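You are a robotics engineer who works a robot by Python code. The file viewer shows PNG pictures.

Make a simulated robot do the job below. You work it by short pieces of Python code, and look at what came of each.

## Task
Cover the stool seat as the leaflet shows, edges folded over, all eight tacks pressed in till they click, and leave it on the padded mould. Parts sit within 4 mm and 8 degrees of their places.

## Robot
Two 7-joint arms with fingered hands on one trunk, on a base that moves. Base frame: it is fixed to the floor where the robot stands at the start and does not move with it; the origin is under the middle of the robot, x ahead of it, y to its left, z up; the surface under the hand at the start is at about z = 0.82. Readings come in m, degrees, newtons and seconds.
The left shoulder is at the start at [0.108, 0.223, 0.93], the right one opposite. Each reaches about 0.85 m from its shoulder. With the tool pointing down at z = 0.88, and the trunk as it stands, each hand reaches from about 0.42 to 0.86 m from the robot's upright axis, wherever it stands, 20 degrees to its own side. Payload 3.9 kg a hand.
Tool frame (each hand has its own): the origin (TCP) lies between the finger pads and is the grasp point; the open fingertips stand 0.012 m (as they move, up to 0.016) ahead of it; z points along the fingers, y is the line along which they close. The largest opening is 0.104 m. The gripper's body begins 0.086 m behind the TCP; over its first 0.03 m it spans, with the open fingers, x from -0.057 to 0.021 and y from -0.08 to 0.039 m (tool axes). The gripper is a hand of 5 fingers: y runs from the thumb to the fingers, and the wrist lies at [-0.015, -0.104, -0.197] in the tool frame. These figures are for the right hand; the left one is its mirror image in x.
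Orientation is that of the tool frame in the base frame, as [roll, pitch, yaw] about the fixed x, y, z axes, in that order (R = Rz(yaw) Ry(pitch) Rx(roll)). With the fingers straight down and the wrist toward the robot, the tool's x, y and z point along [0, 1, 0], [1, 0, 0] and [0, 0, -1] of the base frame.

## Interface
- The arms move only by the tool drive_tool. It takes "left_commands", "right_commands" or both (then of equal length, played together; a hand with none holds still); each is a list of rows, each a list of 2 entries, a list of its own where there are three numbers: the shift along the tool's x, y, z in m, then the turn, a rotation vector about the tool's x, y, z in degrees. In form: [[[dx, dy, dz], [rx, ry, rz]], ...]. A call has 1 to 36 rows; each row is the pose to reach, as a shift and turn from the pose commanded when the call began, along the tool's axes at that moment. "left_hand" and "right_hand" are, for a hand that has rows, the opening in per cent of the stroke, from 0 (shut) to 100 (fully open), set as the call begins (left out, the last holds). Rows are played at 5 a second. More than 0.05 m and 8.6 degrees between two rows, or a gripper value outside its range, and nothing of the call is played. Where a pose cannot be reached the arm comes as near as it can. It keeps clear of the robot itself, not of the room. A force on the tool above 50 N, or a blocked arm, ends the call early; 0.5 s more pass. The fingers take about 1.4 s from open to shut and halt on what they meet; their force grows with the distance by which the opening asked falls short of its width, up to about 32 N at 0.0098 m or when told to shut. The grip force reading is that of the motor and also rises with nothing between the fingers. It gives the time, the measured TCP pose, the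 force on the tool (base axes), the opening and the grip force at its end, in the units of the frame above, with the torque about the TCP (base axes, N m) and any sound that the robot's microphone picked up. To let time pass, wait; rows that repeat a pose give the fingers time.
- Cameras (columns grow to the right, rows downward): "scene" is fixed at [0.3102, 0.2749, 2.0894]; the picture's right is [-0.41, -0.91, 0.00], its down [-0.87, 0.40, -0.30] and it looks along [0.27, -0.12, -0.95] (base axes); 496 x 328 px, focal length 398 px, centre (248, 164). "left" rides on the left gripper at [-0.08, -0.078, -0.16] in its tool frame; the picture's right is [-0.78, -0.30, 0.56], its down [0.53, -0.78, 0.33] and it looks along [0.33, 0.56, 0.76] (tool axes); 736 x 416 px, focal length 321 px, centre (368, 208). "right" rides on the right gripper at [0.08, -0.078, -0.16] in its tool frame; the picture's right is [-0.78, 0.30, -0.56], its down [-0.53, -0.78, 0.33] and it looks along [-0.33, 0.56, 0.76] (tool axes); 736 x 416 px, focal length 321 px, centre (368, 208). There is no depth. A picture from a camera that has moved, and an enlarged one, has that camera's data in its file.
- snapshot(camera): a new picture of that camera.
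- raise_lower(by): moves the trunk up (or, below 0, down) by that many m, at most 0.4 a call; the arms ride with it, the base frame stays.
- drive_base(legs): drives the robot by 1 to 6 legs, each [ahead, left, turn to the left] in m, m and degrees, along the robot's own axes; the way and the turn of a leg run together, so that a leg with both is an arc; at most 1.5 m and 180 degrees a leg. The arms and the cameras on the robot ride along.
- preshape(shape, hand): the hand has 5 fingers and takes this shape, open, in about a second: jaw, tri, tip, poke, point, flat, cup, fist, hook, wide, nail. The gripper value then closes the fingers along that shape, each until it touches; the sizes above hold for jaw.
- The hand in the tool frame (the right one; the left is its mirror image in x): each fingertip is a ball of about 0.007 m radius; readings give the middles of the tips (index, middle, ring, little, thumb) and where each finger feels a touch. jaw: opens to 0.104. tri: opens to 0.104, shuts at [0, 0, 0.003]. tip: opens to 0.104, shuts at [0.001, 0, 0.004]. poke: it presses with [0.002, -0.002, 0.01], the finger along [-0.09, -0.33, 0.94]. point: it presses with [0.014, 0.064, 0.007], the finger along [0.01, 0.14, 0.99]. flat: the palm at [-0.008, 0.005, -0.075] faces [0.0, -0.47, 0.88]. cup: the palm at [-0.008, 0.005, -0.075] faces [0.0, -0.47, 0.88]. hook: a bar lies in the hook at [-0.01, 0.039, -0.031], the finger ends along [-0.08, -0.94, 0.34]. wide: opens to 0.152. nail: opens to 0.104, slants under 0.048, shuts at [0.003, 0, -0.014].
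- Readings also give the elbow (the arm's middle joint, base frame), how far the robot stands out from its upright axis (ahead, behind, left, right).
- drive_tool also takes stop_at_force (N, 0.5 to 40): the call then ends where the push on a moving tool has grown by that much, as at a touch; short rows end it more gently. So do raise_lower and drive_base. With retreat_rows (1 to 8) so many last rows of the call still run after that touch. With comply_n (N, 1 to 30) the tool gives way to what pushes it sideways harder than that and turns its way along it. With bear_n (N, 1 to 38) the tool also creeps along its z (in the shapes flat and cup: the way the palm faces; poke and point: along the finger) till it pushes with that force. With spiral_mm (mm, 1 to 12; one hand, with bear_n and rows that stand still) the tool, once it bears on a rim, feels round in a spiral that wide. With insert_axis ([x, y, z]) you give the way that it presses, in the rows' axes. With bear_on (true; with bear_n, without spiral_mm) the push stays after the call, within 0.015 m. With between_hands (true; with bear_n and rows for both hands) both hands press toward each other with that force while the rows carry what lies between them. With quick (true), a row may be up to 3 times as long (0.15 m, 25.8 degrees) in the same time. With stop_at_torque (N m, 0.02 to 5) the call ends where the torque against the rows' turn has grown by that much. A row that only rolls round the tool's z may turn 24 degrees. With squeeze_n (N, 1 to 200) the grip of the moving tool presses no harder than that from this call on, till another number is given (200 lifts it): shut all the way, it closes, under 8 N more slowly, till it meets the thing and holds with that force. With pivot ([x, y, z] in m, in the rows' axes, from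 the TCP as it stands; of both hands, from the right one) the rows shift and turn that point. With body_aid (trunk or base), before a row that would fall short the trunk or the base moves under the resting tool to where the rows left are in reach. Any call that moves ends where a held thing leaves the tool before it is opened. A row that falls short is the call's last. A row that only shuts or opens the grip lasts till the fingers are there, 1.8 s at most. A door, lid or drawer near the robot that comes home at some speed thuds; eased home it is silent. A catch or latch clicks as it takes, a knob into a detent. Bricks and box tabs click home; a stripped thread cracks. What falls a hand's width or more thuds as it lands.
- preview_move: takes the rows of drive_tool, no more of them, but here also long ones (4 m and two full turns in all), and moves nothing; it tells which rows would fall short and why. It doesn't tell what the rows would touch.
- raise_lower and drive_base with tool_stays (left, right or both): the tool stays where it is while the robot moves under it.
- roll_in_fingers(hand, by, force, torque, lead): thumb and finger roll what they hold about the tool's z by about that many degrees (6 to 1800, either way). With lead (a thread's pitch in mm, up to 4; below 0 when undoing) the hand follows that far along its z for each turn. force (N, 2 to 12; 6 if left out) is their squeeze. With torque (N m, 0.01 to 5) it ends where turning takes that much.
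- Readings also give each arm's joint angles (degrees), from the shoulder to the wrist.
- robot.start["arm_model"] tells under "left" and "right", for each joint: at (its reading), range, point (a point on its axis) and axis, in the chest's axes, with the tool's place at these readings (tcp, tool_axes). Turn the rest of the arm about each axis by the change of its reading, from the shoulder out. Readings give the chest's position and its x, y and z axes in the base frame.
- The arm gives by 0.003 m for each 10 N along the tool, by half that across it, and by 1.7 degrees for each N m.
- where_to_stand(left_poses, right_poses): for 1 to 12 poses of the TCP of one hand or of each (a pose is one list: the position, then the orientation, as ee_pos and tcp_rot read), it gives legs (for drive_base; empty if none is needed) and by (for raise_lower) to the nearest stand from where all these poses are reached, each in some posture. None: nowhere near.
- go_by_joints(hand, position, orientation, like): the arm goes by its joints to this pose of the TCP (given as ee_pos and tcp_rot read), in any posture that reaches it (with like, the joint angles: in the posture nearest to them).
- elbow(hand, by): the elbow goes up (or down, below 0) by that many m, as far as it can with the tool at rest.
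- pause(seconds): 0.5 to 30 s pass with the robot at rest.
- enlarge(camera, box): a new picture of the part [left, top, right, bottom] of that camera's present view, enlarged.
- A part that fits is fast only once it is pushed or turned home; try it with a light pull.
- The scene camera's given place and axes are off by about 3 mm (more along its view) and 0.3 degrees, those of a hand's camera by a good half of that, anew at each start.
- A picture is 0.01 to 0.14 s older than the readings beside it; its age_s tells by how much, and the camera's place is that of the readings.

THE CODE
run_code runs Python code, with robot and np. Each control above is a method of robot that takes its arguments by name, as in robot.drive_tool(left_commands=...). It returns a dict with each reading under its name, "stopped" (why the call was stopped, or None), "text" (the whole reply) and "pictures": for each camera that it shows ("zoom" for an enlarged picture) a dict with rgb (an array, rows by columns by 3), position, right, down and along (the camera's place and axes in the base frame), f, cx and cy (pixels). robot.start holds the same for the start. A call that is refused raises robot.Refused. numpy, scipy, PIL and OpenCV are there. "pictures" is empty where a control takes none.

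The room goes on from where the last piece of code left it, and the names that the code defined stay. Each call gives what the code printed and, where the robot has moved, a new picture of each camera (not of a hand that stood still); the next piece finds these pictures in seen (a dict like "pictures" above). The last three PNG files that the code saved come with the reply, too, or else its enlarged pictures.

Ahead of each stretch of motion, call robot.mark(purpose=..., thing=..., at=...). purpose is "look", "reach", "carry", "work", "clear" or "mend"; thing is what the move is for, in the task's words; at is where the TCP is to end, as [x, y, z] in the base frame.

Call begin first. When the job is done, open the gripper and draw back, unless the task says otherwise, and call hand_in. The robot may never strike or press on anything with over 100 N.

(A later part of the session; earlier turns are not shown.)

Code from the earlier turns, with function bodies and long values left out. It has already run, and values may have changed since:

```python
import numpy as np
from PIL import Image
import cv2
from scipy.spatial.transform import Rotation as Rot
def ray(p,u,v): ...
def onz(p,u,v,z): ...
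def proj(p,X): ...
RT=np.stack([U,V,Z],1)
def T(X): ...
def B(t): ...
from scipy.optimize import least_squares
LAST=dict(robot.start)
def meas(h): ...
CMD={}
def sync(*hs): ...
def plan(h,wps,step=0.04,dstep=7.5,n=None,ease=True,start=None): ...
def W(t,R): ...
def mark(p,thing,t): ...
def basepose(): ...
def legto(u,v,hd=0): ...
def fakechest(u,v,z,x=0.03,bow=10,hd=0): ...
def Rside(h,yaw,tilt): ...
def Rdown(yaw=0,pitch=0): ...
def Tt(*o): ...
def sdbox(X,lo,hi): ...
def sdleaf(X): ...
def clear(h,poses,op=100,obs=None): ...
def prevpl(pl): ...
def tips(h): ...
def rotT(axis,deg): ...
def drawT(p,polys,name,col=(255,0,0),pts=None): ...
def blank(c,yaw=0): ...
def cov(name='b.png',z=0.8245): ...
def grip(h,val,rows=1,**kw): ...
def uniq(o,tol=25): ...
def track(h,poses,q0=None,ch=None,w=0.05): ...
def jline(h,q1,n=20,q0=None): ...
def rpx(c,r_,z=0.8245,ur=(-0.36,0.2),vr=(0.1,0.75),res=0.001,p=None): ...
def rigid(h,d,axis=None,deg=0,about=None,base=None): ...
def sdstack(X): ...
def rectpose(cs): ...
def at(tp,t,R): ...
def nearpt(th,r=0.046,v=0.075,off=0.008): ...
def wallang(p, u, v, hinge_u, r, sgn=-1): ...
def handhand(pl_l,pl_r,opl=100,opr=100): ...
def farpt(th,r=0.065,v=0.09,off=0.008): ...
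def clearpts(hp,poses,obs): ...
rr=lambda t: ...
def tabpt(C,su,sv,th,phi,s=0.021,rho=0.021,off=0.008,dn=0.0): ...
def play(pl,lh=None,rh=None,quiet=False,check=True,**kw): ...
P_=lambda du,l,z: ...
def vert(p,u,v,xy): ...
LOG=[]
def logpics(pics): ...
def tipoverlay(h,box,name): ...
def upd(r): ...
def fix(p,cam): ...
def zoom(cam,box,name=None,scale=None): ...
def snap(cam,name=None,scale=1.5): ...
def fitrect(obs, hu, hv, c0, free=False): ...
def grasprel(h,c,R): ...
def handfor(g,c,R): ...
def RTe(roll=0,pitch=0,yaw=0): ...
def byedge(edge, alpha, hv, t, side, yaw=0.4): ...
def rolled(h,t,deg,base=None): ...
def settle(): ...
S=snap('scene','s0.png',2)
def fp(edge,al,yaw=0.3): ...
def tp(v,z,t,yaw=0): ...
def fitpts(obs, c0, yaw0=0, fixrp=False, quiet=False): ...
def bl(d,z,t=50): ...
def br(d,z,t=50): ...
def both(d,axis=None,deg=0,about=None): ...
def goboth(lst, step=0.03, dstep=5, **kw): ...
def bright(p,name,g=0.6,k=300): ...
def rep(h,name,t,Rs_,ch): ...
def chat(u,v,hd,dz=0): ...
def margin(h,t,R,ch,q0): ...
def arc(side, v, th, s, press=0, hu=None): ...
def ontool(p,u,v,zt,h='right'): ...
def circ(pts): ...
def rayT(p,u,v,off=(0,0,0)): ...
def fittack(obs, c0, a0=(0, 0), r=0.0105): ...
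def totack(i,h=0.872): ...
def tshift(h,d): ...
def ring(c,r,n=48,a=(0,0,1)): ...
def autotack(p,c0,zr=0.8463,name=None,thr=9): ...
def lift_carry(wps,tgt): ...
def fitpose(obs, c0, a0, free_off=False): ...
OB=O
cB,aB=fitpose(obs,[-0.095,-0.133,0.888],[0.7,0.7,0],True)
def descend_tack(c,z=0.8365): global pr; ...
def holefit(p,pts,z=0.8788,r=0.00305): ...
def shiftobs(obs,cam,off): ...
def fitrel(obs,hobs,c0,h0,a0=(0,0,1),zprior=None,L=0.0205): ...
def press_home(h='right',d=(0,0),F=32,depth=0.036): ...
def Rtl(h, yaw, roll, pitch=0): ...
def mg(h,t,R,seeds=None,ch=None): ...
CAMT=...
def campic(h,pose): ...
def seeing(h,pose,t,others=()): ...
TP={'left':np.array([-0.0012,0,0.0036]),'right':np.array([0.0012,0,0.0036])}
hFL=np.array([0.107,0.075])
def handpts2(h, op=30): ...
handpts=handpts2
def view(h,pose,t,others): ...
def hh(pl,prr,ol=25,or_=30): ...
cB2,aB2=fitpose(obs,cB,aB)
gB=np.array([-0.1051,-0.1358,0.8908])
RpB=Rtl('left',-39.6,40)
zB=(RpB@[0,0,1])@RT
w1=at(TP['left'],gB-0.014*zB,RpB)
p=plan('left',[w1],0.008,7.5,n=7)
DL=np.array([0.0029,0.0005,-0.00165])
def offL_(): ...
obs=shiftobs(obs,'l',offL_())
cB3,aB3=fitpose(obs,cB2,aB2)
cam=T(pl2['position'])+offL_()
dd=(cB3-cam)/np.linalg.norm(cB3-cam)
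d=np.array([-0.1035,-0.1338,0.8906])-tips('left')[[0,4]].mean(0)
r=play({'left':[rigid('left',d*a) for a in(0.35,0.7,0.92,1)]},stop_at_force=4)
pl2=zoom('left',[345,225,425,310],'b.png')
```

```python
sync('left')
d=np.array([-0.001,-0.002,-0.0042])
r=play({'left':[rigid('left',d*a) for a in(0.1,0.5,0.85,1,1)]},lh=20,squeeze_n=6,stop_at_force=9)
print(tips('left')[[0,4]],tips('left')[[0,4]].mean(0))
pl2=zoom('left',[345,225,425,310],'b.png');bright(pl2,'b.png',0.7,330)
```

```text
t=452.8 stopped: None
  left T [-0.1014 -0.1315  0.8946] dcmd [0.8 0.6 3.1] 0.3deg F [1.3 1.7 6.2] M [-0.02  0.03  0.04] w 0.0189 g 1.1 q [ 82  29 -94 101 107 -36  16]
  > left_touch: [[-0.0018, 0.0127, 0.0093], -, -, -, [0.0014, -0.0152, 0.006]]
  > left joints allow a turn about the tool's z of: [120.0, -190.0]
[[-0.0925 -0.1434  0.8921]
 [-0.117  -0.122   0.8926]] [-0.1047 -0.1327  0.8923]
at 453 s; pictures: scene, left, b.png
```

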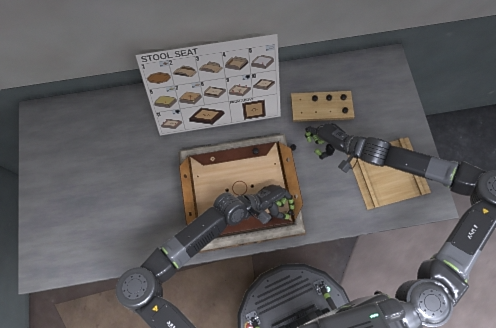

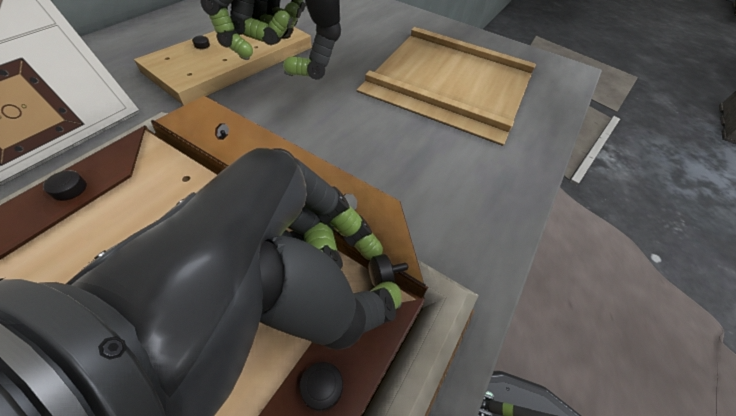

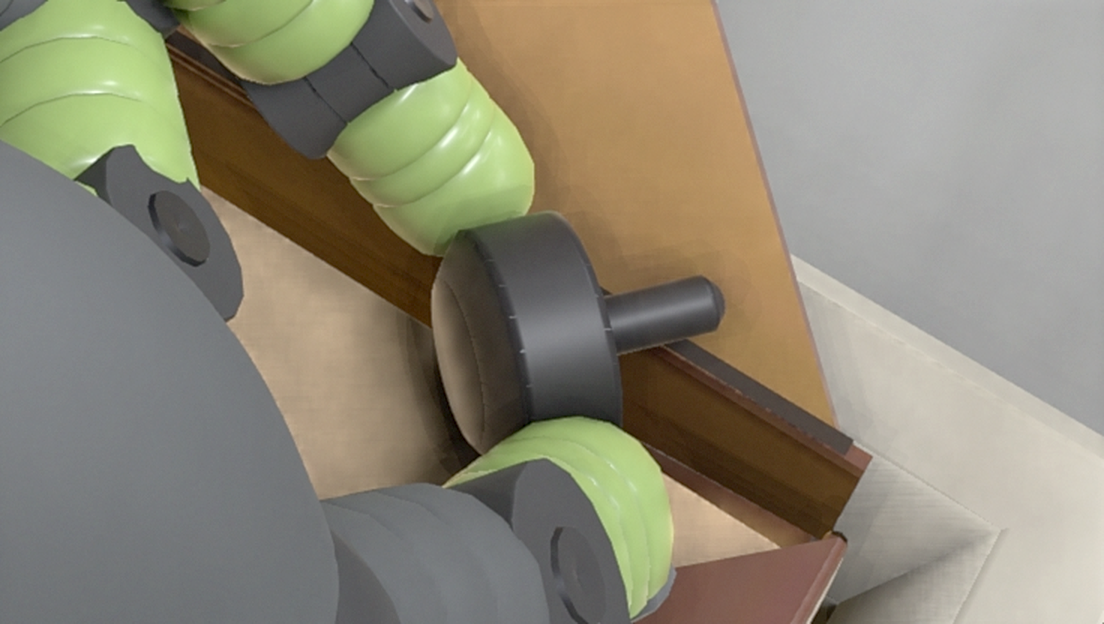

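```python
r=grip('left',0,rows=2,squeeze_n=6)
print(r['left_fingertips'][0],r['left_fingertips'][4])
sync('left')
r=play({'left':[rigid('left',d) for d in([0,0.0005,0.004],[0.001,0.002,0.009],[0.003,0.006,0.015])]})
print(r['left_fingertips'][0],r['left_fingertips'][4])
pl2=zoom('left',[345,225,425,310],'b.png');bright(pl2,'b.png',0.7,330)
```

```text
t=453.7 stopped: None
  left T [-0.1015 -0.1317  0.8944] dcmd [0.6 0.4 2.9] 0.4deg F [1.1 2.1 6.1] M [-0.01  0.01  0.02] w 0.0189 g 5.6 q [ 82  29 -94 101 107 -36  16]
  > left_mean force: [0.84, 2.01, 6.43]
  > left_touch: [[-0.0019, 0.0108, 0.0061], -, -, -, [0.0004, -0.0128, 0.0041]]
  > right_mean force: [-0.17, 0.25, 0.09]
  > left joints allow a turn about the tool's z of: [120.0, -190.0]
[-0.0014, 0.0146, 0.0031] [-0.0002, -0.0166, 0.0027]
t=454.8 stopped: None
  left T [-0.098  -0.1266  0.9061] dcmd [ 0.5 -0.9 -3.3] 0.4deg F [-0.3  1.  -0.6] M [ 0.04 -0.01 -0.01] w 0.0179 g 5.9 q [ 83  30 -93 101 108 -38  16]
  > left_touch: [[-0.0003, 0.0093, 0.0033], -, -, -, [0.0021, -0.0104, 0.0044]]
  > left joints allow a turn about the tool's z of: [120.0, -180.0]
[0.0003, 0.0143, 0.0033] [0.0006, -0.017, 0.0025]
at 455 s; pictures: scene, left, b.png
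```

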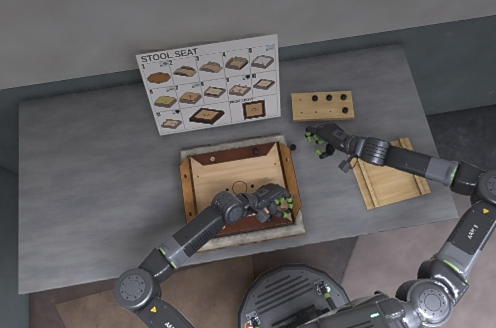

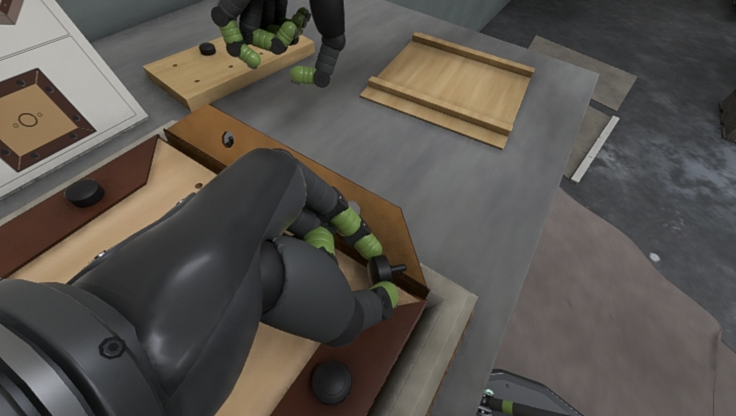

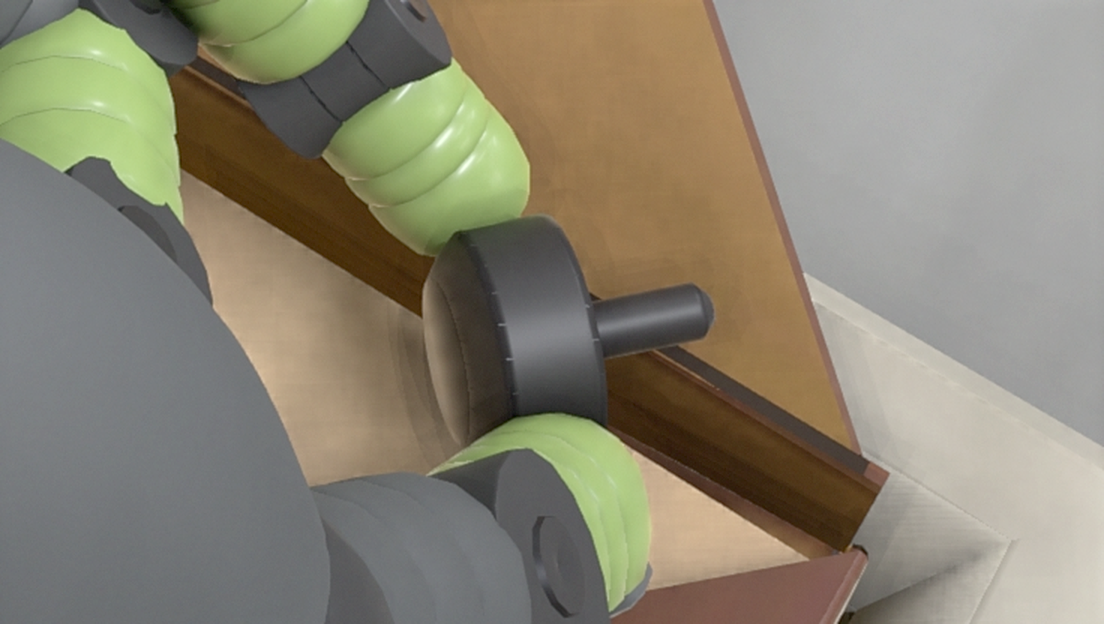

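```python
obs=OB('l',pl2,[(457,230),(478,243),(494,264),(503,293),(509,324),(513,358),(515,393)],0,0.0105)+OB('l',pl2,[(537,216),(558,226),(573,248),(583,276),(592,306),(600,340),(605,373),(608,404)],0.0075,0.0105)+OB('l',pl2,[(694,284),(704,333)],0.0195,0.0025)
obs=shiftobs(obs,'l',offL_())
c5,a5=fitpose(obs,tips('left')[[0,4]].mean(0)+0.00375*aB,aB)
P,R=meas('left');ct=R.T@(B(c5)-P);at_=R.T@RT@a5;print('tool rim',ct,'axis',at_,'band',ct-0.00375*at_,'ang',np.degrees(np.arctan2(at_[0],-at_[2])))
camt=CAMT['left'][0]+DL;dd=(ct-camt)/np.linalg.norm(ct-camt)
bandm=(np.array(LAST['left_fingertips'][0])+np.array(LAST['left_fingertips'][4]))/2;print('ball mid',bandm)
k=(bandm[1]-(ct-0.00375*at_)[1])/dd[1];ct2=ct+k*dd;print('depth-fixed band',ct2-0.00375*at_,k)
def lowest(h,poses,op=22):
    a=handpts(h,op);out=[]
    for P,R in poses:
        X=T(P+a[:,:3]@R.T);z=X[:,2]-a[:,3];j=z.argmin();out.append((round(z[j],3),X[j,:2].round(2).tolist()))
    return out
FTl=ct2-0.0205*at_;print('foot tool',FTl)
```

```text
rim centre [-0.0968 -0.1293  0.8942] axis [0.675 0.736 0.051] tilt 87.1 az 47.0 off [0. 0. 0.] rms 0.15
tool rim [0.0066 0.0027 0.01  ] axis [ 0.734   0.0469 -0.6776] band [0.0039 0.0025 0.0125] ang 47.28723615500448
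ball mid [ 0.0004 -0.0014  0.0029]
depth-fixed band [-0.0002 -0.0014  0.0042] -0.01000241145816868
foot tool [-0.0125 -0.0021  0.0156]
at 455 s; pictures: none, as the robot has not moved
```

```python
sync('left')
RpF=Rtl('left',-68,-47.5);GL=np.array([0,-0.0014,0.0038])
print((RpF@at_)@RT)
wl=[at(GL,[-0.07,-0.09,0.922],Rtl('left',-43,28)),at(GL,[0.02,-0.005,0.925],Rtl('left',-56,-12)),at(GL,[0.095,0.066,0.915],Rtl('left',-67,-44)),at(FTl,[*hFL,0.889],RpF)]
p=plan('left',wl,0.04,7.8);print(len(p),lowest('left',p[::2]+p[-1:]));handhand(p,[CMD['right']],22,30);prevpl({'left':p})
mark('carry','tack',T(wl[-1][0]))
r=play({'left':p+[p[-1]]})
print(r['left_fingertips'][0],r['left_fingertips'][4])
pl2=zoom('left',[355,235,445,300],'b.png');bright(pl2,'b.png',0.7,330)
pr2=zoom('right',[105,15,165,60],'a.png');bright(pr2,'a.png',0.6,360)
```

```text
[ 0.0141 -0.0448  0.9989]
14 [(np.float64(0.905), [-0.1, -0.1]), (np.float64(0.916), [-0.07, -0.06]), (np.float64(0.918), [-0.04, -0.03]), (np.float64(0.918), [0.02, -0.03]), (np.float64(0.917), [0.05, -0.01]), (np.float64(0.913), [0.08, 0.02]), (np.float64(0.904), [0.11, 0.05]), (np.float64(0.898), [0.11, 0.06])]
hand-hand (0.1518, 0, [-0.008, 0.033, -0.062], [0.085, -0.085, -0.17])
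every row is in reach
t=458.9 stopped: None
  left T [0.103  0.0735 0.9109] dcmd [-1.9  1.6  2.2] 0.3deg F [-0.9 -0.2  0.4] M [ 0.01 -0.02 -0.04] w 0.0179 g 2.6 q [  90   35 -101   94   45  -28  -11]
  > left_touch: [[0.0013, 0.0101, 0.005], -, -, -, [0.0013, -0.0111, 0.0037]]
  > left joints allow a turn about the tool's z of: [190.0, -160.0]
[0.0004, 0.0153, 0.0041] [-0.0002, -0.0164, 0.003]
at 459 s; pictures: scene, left, b.png, a.png
```

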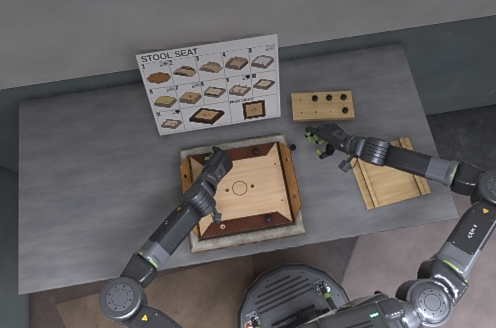

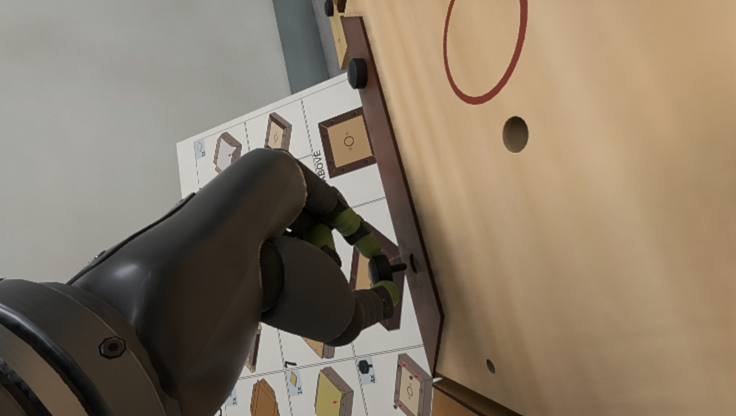

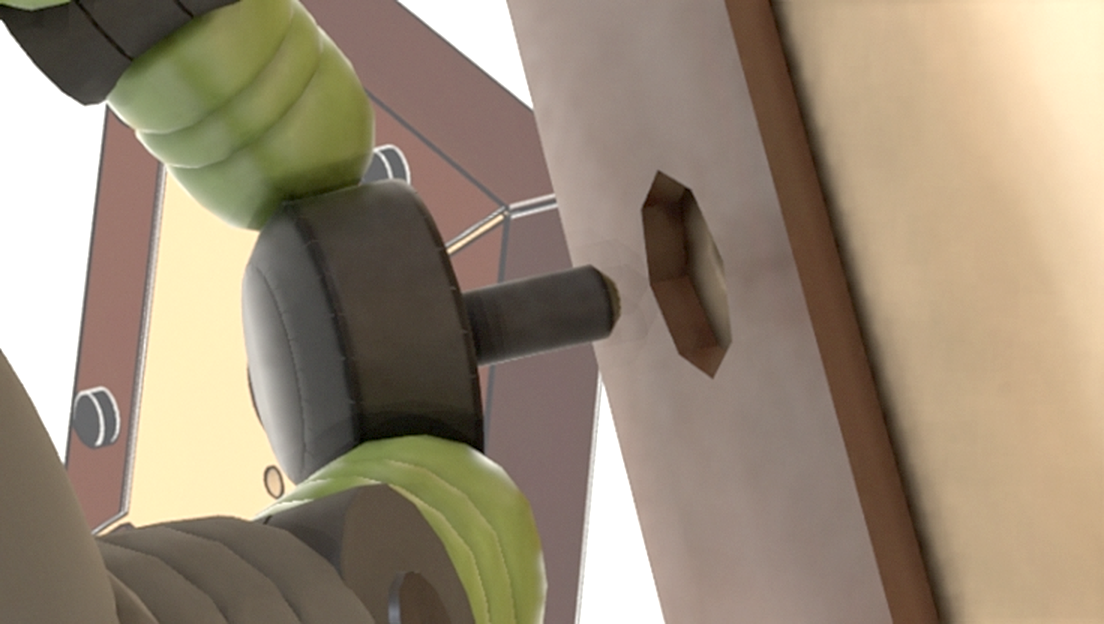

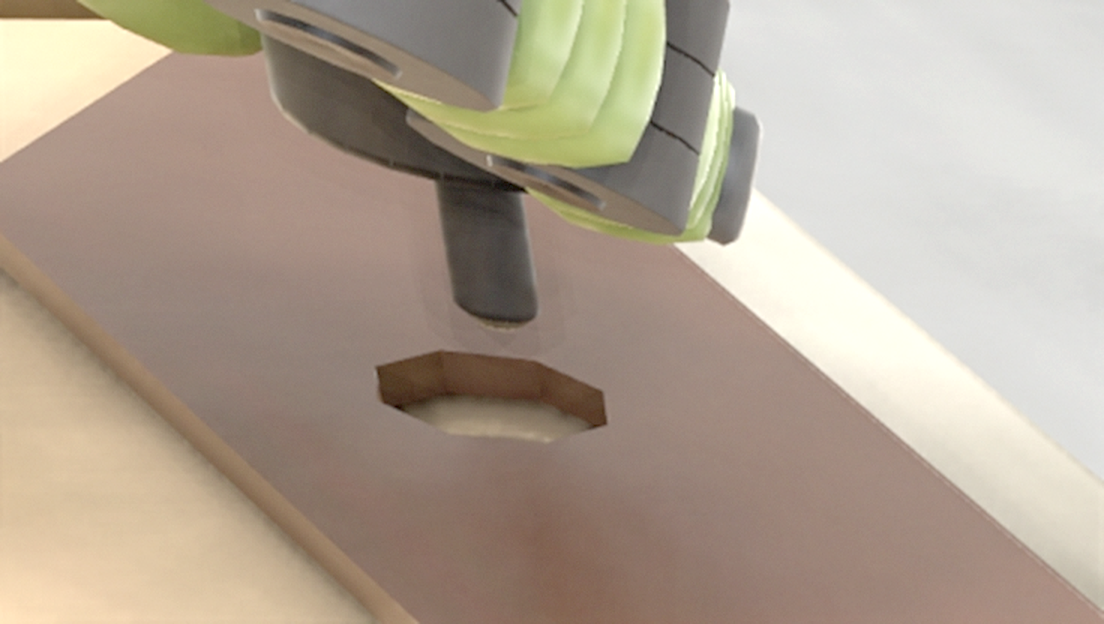

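```python
tiles=[];meta=[]
for e in LOG:
    if e['cam']=='scene' or e['t']<395: continue
    q=proj(e['p'],B([*hFL,0.881]));v=(e['p']['position']-B([*hFL,0.881]))@RT;D=np.linalg.norm(v)
    if 15<q[0]<720 and 15<q[1]<400 and (B([*hFL,0.881])-e['p']['position'])@e['p']['along']>0:
        x0,y0=int(q[0])-14,int(q[1])-14
        im=cv2.resize(np.clip((e['p']['rgb'][y0:y0+28,x0:x0+28]/255.)**0.7*330,0,255).astype(np.uint8),(280,280),interpolation=cv2.INTER_CUBIC)
        cv2.putText(im,'%d %s %.0f el%.0f'%(len(meta),e['cam'],e['t'],np.degrees(np.arcsin(v[2]/D))),(3,16),0,0.55,(255,255,0),1);tiles.append(im);meta.append((e,x0,y0,D))
print(len(tiles))
idx=list(range(len(tiles)))[:8]
tl_=[tiles[i] for i in idx]+[np.zeros((280,280,3),np.uint8)]*(8-len(idx))
Image.fromarray(np.vstack([np.hstack(tl_[:4]),np.hstack(tl_[4:8])])).save('c.png')
print([(m[0]['cam'],m[0]['t']) for m in meta])
```

```text
0
[]
at 459 s; pictures: c.png
```

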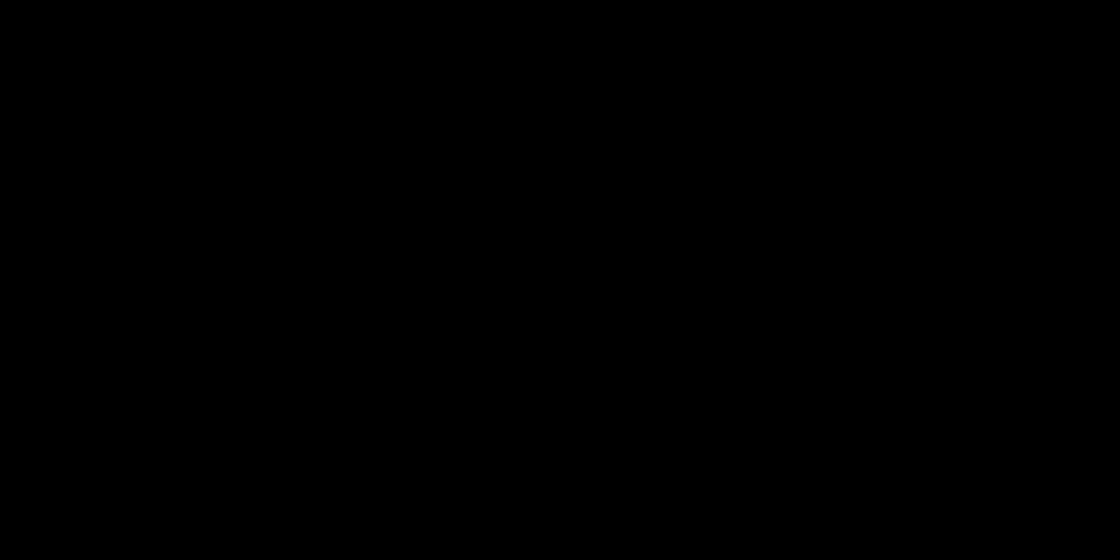

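```python
import os,glob
print(os.getcwd(),len(LOG),LOG[-1]['t'] if LOG else None)
fs=sorted(glob.glob('*.png'));print(len(fs),fs[-30:])
```

```text
/workdir/runs/start0 4 283.1
10 ['a.png', 'b.png', 'c.png', 'f.png', 'l0.png', 'lf1.png', 'lf2.png', 'lf3.png', 'r0.png', 's0.png']
at 459 s; pictures: none, as the robot has not moved
```

```python
ps=zoom('scene',[190,185,300,232],'c.png');bright(ps,'c.png',0.8,300)
prA=zoom('right',[0,10,230,190],'a.png');bright(prA,'a.png',0.8,300)
plA=zoom('left',[340,40,560,390],'b.png');bright(plA,'b.png',0.8,300)
```

```text
at 459 s; pictures: c.png, a.png, b.png
```

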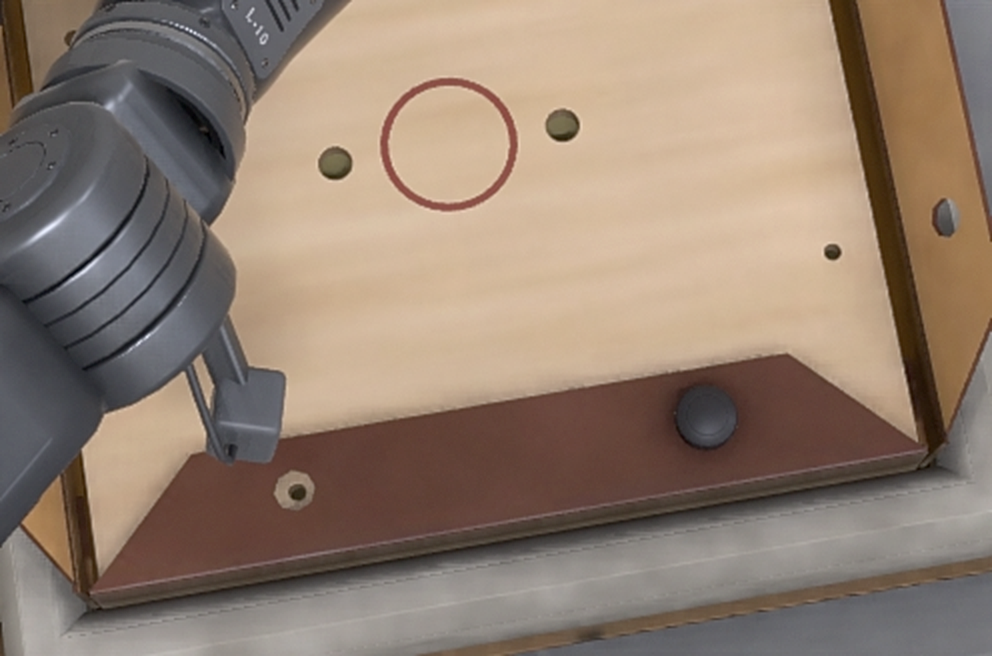

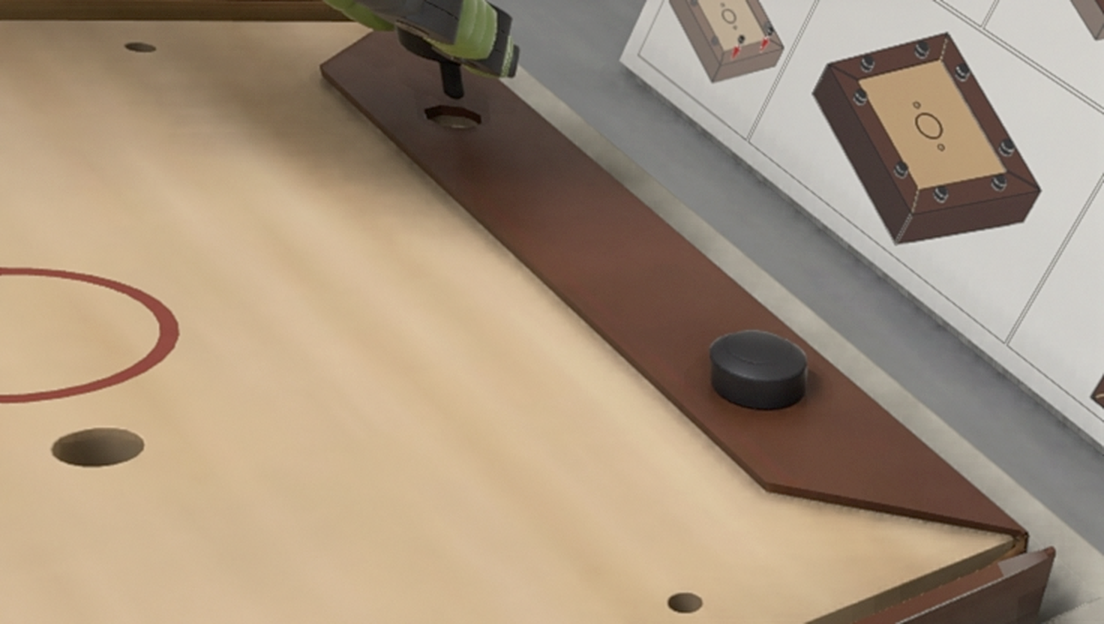

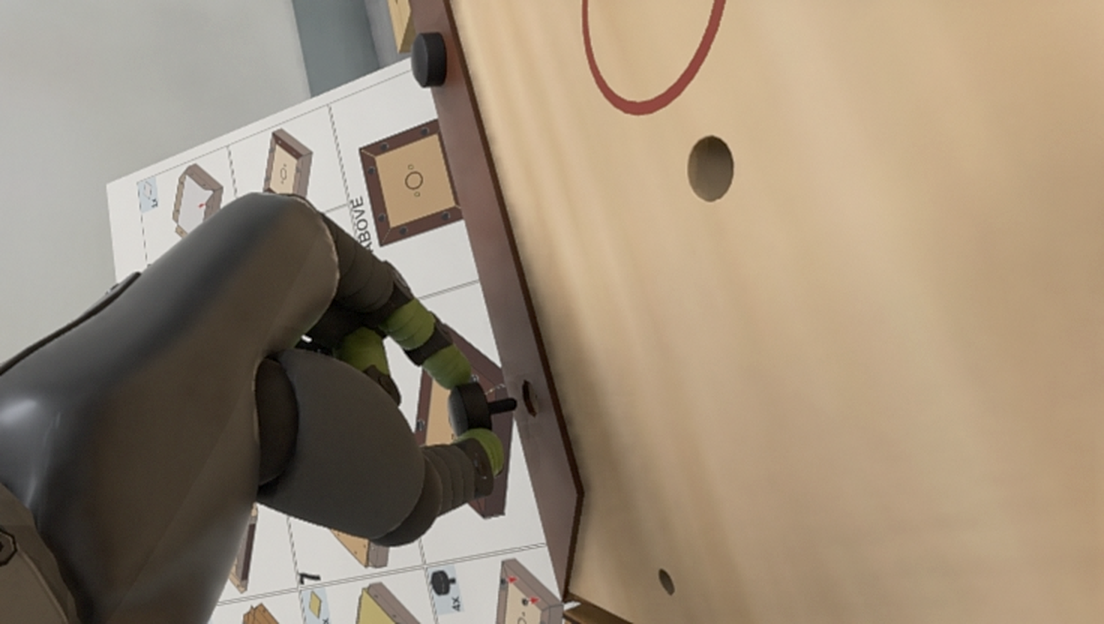

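```python
def blob(cam,p,uv,half,show=None):
    # refine a hole centre picked at uv in picture p; returns ray of its centre
    o,d=ray(p,*uv);base=snapbase[cam];q=proj(base,o+d*0.3)
    z=zoom(cam,[int(q[0]-half*1.6),int(q[1]-half),int(q[0]+half*1.6)+1,int(q[1]+half)+1],None);q=proj(z,o+d*0.3)
    g=cv2.GaussianBlur(z['rgb'].astype(np.float32).sum(2),(0,0),2);H,Wd=g.shape;R_=half*z['f']/base['f']*0.9
    yy,xx=np.mgrid[:H,:Wd];rr=np.hypot(xx-q[0],yy-q[1]);bg=np.median(g[(rr>R_*0.85)&(rr<R_)]);fg=np.percentile(g[rr<R_*0.2],80)
    m=((g<(bg+fg)/2)&(rr<R_)).astype(np.uint8);cs=max(cv2.findContours(m,cv2.RETR_EXTERNAL,cv2.CHAIN_APPROX_NONE)[0],key=cv2.contourArea)
    (cx,cy),(a,b),an=cv2.fitEllipse(cs);print(cam,'blob',round(cx-q[0],1),round(cy-q[1],1),'axes px',round(a*base['f']/z['f'],1),round(b*base['f']/z['f'],1))
    return z,cx+0.5,cy+0.5
snapbase={c:snap(c,None,1) for c in('left','right','scene')}
bl={'rLF':blob('right',prA,(140,47),9),'rRF':blob('right',prA,(685,602),10),'rVR':blob('right',prA,(98,447),22),'lVL':blob('left',plA,(711,168),28),'lLF':blob('left',plA,(666,581),13)}
S={k:T(onz(ps,u,v,0.8795))[:2] for k,(u,v) in dict(NL=(297.5,492),RN=(833,252),VL=(335,163),VR=(562.5,125)).items()}
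cS=(S['VL']+S['VR'])/2;e=(S['VL']-S['VR']);print(np.linalg.norm(e));e/=np.linalg.norm(e);Mb=np.array([[e[1],-e[0]],e])
print({k:(Mb@(v-cS)).round(4) for k,v in S.items()},cS,e)
print('NRhead',Mb@(T(onz(ps,707,413,0.8935))[:2]-cS),'NLflap',Mb@(T(onz(ps,294,491,0.8835))[:2]-cS))
Image.fromarray(np.hstack([cv2.resize(b[0]['rgb'],(276,156)) for b in bl.values()])).save('c.png')
```

```text
right blob 1.6 5.9 axes px 2.7 9.5
right blob -1.1 8.6 axes px 6.0 10.2
Traceback (most recent call last):
  File "code291", line 11, in <module>
    bl={'rLF':blob('right',prA,(140,47),9),'rRF':blob('right',prA,(685,602),10),'rVR':blob('right',prA,(98,447),22),'lVL':blob('left',plA,(711,168),28),'lLF':blob('left',plA,(666,581),13)}
                                                                                      ~~~~^^^^^^^^^^^^^^^^^^^^^^^^^
  File "code291", line 4, in blob
    z=zoom(cam,[int(q[0]-half*1.6),int(q[1]-half),int(q[0]+half*1.6)+1,int(q[1]+half)+1],None);q=proj(z,o+d*0.3)
  File "code93", line 7, in zoom
    def zoom(cam,box,name=None,scale=None): return fix(_zoom0(cam,box,name,scale or (2 if cam=='scene' else 1.5)),cam)
                                                       ~~~~~~^^^^^^^^^^^^^^^^^^^^^^^^^^^^^^^^^^^^^^^^^^^^^^^^^^^^
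  File "code6", line 22, in zoom
    r=robot.enlarge(camera=cam,box=box)
Refused: -6 is not a number from 0 to 736
at 459 s; pictures: 929_zoom.png, 930_zoom.png
```

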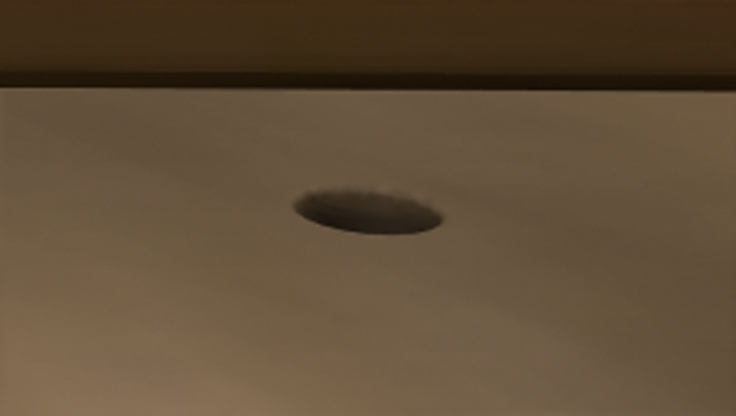

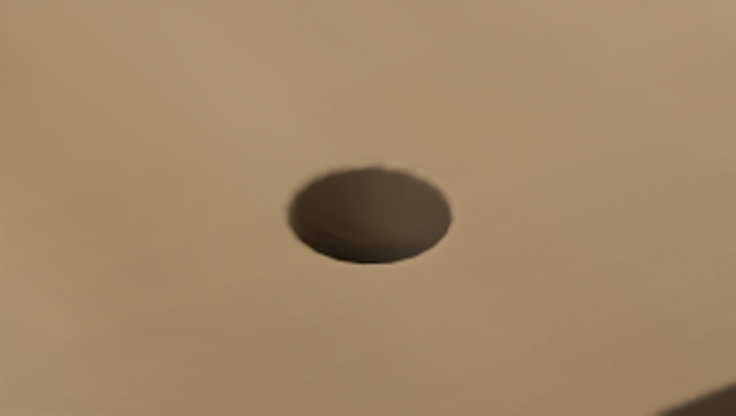

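```python
bl={'rLF':blob('right',prA,(140,47),9),'rRF':blob('right',prA,(685,602),10),'lLF':blob('left',plA,(666,581),13)}
S={k:T(onz(ps,u,v,0.8795))[:2] for k,(u,v) in dict(NL=(297.5,492),RN=(833,252),VL=(335,163),VR=(562.5,125)).items()}
cS=(S['VL']+S['VR'])/2;e=(S['VL']-S['VR']);print(np.linalg.norm(e));e/=np.linalg.norm(e);Mb=np.array([[e[1],-e[0]],e])
print({k:(Mb@(v-cS)).round(4) for k,v in S.items()},cS,e)
print('NRhead',Mb@(T(onz(ps,707,413,0.8935))[:2]-cS),'NLflap',Mb@(T(onz(ps,294,491,0.8835))[:2]-cS))
def joint(bobs,pobs,hole,x0,quiet=False):
    # bobs: (cam,p,u,v,(x,y,z)) board points; pobs: {name:[(cam,p,u,v)]} free points; first cam 'r' is the reference
    names=list(pobs);rays=lambda p,u,v:rayT(p,u,v)
    bo=[(c,*rays(p,u,v),np.array(m)) for c,p,u,v,m in bobs];po=[(i,c,*rays(p,u,v)) for i,n in enumerate(names) for c,p,u,v in pobs[n]]
    def f(x):
        Rb=Rot.from_rotvec(np.radians(x[3:6])).as_matrix();Rl=Rot.from_rotvec(np.radians(x[9:12])).as_matrix();e=[]
        def r_(c,o,d,X,w=1):
            if c=='l': o=o+x[6:9]/1000;d=Rl@d
            return list(np.cross(X-o,d)*1000/0.15*w)
        for c,o,d,m in bo: e+=r_(c,o,d,x[:3]/1000+Rb@m,0.6)
        for i,c,o,d in po: e+=r_(c,o,d,x[12+3*i:15+3*i]/1000)
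        return np.r_[e,x[3:5]/0.7,x[6:9]/3,x[9:12]/0.3,(x[2]-879.5)/2]
    s=least_squares(f,np.r_[-3,4,879.5,0,0,0,0,0,0,0,0,0,np.tile(np.array(x0)*1000,len(names))]);x=s.x
    H=x[:3]/1000+Rot.from_rotvec(np.radians(x[3:6])).as_matrix()@np.r_[hole,0]
    print('board',x[:6].round(1),'offL',x[6:12].round(1),'chi',np.sqrt((s.fun**2).sum()).round(1),'hole',H.round(4))
    out={n:x[12+3*i:15+3*i]/1000-H for i,n in enumerate(names)}
    for n in out: print(' ',n,'- hole mm',(out[n]*1000).round(1))
    return H,out,x
bobs=[('r',*bl['rLF'],(0.06,0.124,0)),('r',*bl['rRF'],(0.06,-0.124,0)),('r',prA,98,447.5,(0,-0.04,0)),('l',*bl['lLF'],(0.06,0.124,0)),('l',plA,711,168,(0,0.04,0))]
pobs={'flap':[('r',pr2,492.5,396),('l',pl2,685.6,272.8)],'ring':[('r',pr2,496,304),('l',pl2,599,301)],'FRtop':[('r',prA,759,343),('l',plA,416,60)]}
H,out,xj=joint(bobs,pobs,(0.11,0.07),[0.107,0.075,0.885])
def axis_from(p1,a1,b1,p2,a2,b2):
    n=[np.cross(rayT(p,*a)[1],rayT(p,*b)[1]) for p,a,b in((p1,a1,b1),(p2,a2,b2))];a=np.cross(*n);a/=np.linalg.norm(a);return a*np.sign(a[2])
print('axis',axis_from(pr2,(496,304),(479.5,186.5),pl2,(599,301),(472,329.5)))
```

```text
right blob 1.7 5.9 axes px 2.7 9.5
right blob -1.1 8.6 axes px 6.0 10.2
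left blob 9.4 8.3 axes px 6.0 15.9
0.08006988838077231
{'NL': array([-0.1104,  0.07  ]), 'RN': array([-0.0601, -0.124 ]), 'VL': array([0.  , 0.04]), 'VR': array([ 0.  , -0.04])} [0.0003 0.0009] [-0.0046  1.    ]
NRhead [-0.1098 -0.0698] NLflap [-0.1105  0.071 ]
board [ -2.6   5.  879.7  -0.2   0.    0.2] offL [ 0.6  1.1  0.9 -0.4 -0.1  0.2] chi 2.3 hole [0.1072 0.0753 0.8795]
  flap - hole mm [-0.1  1.   4. ]
  ring - hole mm [1.3 1.6 9.9]
  FRtop - hole mm [   1.3 -139.4   15.3]
axis [ 0.0352 -0.0088  0.9993]
at 459 s; pictures: 931_zoom.png, 932_zoom.png, 933_zoom.png
```

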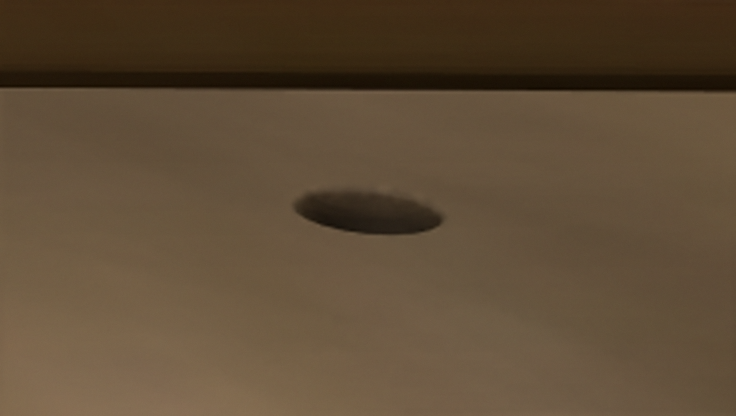

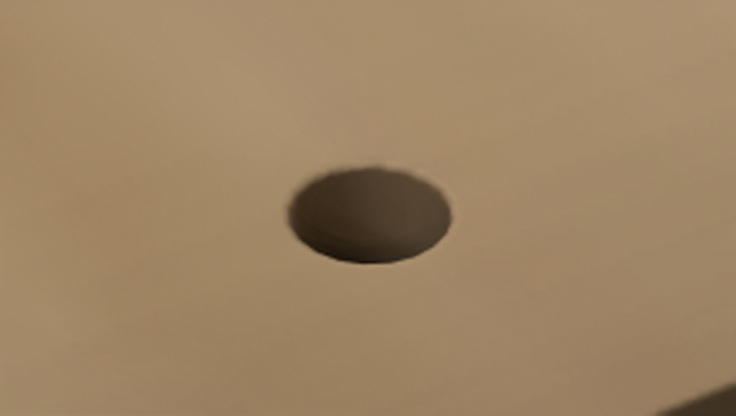

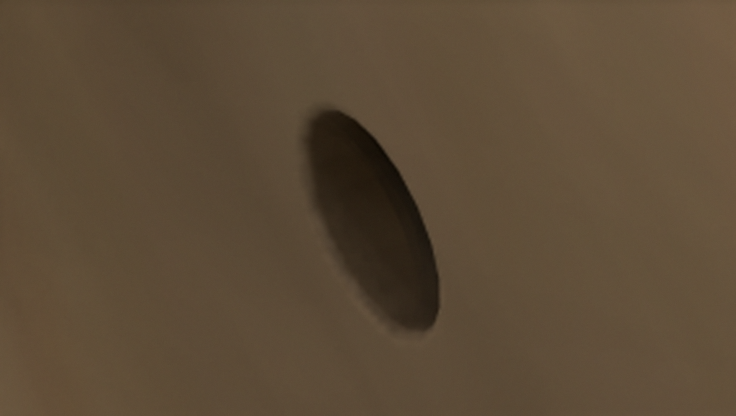

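```python
sync('left');Pb=T(meas('left')[0])
mark('work','tack',Pb+[-0.0013,-0.0016,-0.013])
r=play({'left':[rigid('left',[-0.0013,-0.0016,-z]) for z in(0.003,0.006,0.006)]})
print('moved',(T(meas('left')[0])-Pb)*1000,r['left_fingertips'][0],r['left_fingertips'][4])
pl2=zoom('left',[372,248,432,288],'b.png');bright(pl2,'b.png',0.7,330)
pr2=zoom('right',[113,26,153,52],'a.png');bright(pr2,'a.png',0.6,360)
```

```text
t=459.6 stopped: None
  left T [0.1009 0.0713 0.9037] dcmd [-0.8 -0.5 -1.2] 0.0deg F [ 0.7 -0.4 -0.1] M [0.   0.   0.03] w 0.0179 g 3.2 q [  89   35 -100   94   43  -28  -11]
  > left_touch: [[-0.0005, 0.0108, 0.0043], -, -, -, [0.0006, -0.0094, 0.0047]]
  > left joints allow a turn about the tool's z of: [200.0, -150.0]
moved [-2.1232 -2.1218 -7.2   ] [0.0004, 0.0153, 0.0041] [0.0001, -0.0159, 0.0033]
at 460 s; pictures: scene, left, b.png, a.png
```

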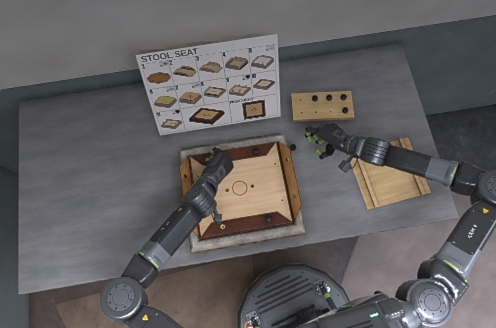

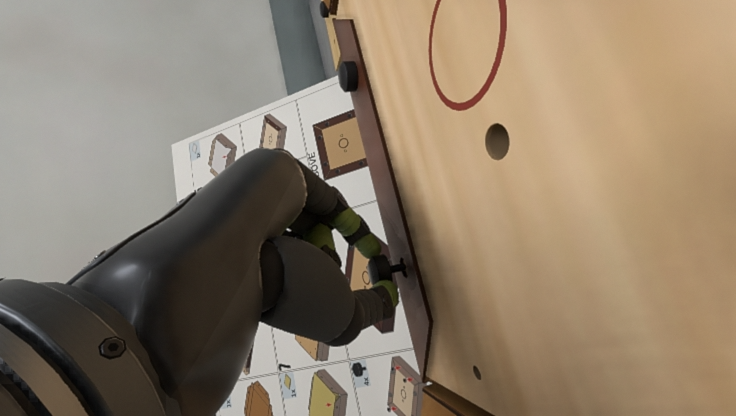

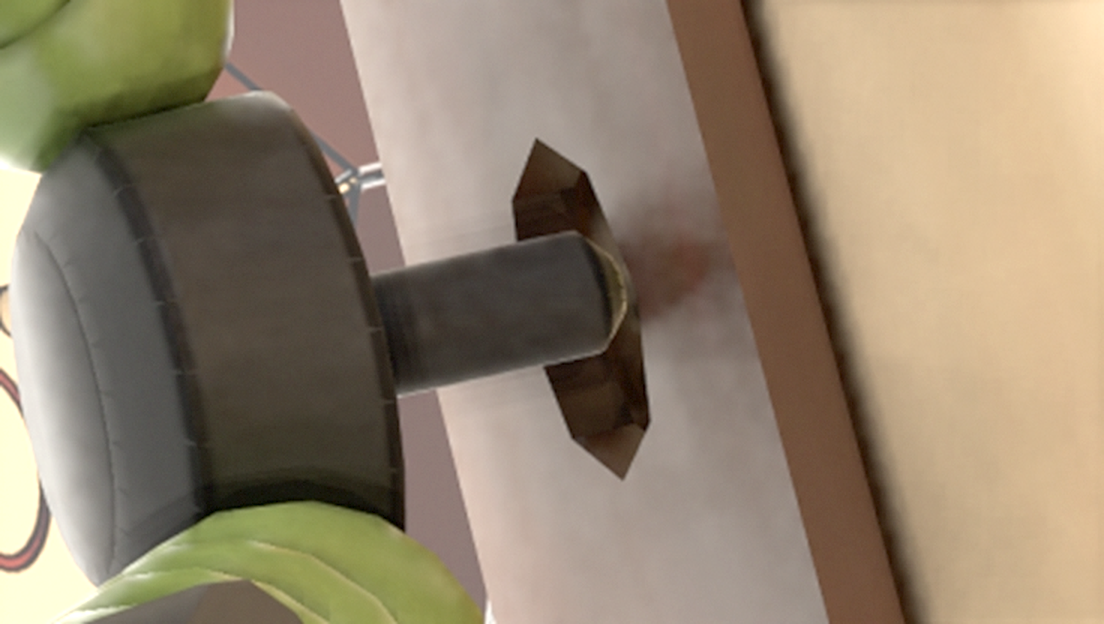

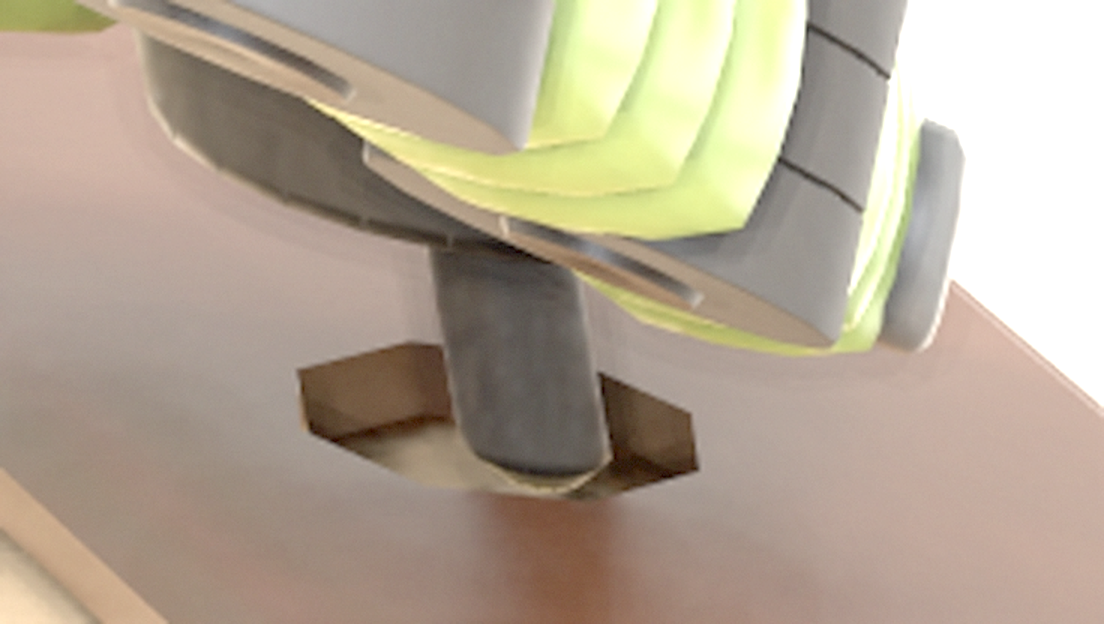

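```python
def relpt(ref,pt,X0):
    # ref, pt: [(p,u,v),(p,u,v)]; ref point assumed at X0; returns pt-ref
    A=[];b=[]
    for (p,u,v),(p2,u2,v2) in zip(ref,pt):
        o,d=rayT(p,u,v);o=o+((X0-o)-((X0-o)@d)*d);_,d2=rayT(p2,u2,v2);M=np.eye(3)-np.outer(d2,d2);A.append(M);b.append(M@o)
    X,*_=np.linalg.lstsq(np.vstack(A),np.concatenate(b),rcond=None);print('res mm',(np.abs(np.vstack(A)@X-np.concatenate(b)).max()*1000).round(2));return X-X0
Xf=H+out['flap']
e=relpt([(pr2,498.3,419),(pl2,580,310)],[(pr2,539.5,449.5),(pl2,590.5,290.5)],Xf)+out['flap'];print('ring-hole',e*1000)
print('axis',axis_from(pr2,(539.5,449.5),(506,268),pl2,(590.5,290.5),(385,337)))
```

```text
res mm 0.02
ring-hole [0.9005 0.3692 3.0636]
axis [-0.0051 -0.0076  1.    ]
at 460 s; pictures: none, as the robot has not moved
```

```python
sync('left');Pb=T(meas('left')[0])
r=play({'left':[rigid('left',[-0.0008,-0.0003,-z]) for z in(0.001,0.0025,0.004,0.0055,0.007)]},stop_at_force=4)
print('moved',(T(meas('left')[0])-Pb)*1000,r['left_fingertips'][0],r['left_fingertips'][4])
pl2=zoom('left',[372,248,432,288],'b.png');bright(pl2,'b.png',0.7,330)
pr2=zoom('right',[113,26,153,52],'a.png');bright(pr2,'a.png',0.6,360)
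```

```text
t=461.2 stopped: None
  left T [0.1017 0.0715 0.8983] dcmd [1.6 0.5 1.6] 0.2deg F [-0.3  0.3  1.8] M [ 0.   -0.01 -0.03] w 0.017 g 5.7 q [  88   35 -100   94   42  -28  -10]
  > left_touch: [[0.0015, 0.0096, 0.0065], -, -, -, [0.0018, -0.008, 0.0049]]
  > left joints allow a turn about the tool's z of: [200.0, -150.0]
moved [ 0.7727  0.2071 -5.4   ] [-0.0013, 0.0137, 0.0036] [0.0004, -0.0135, 0.0028]
at 461 s; pictures: scene, left, b.png, a.png
```

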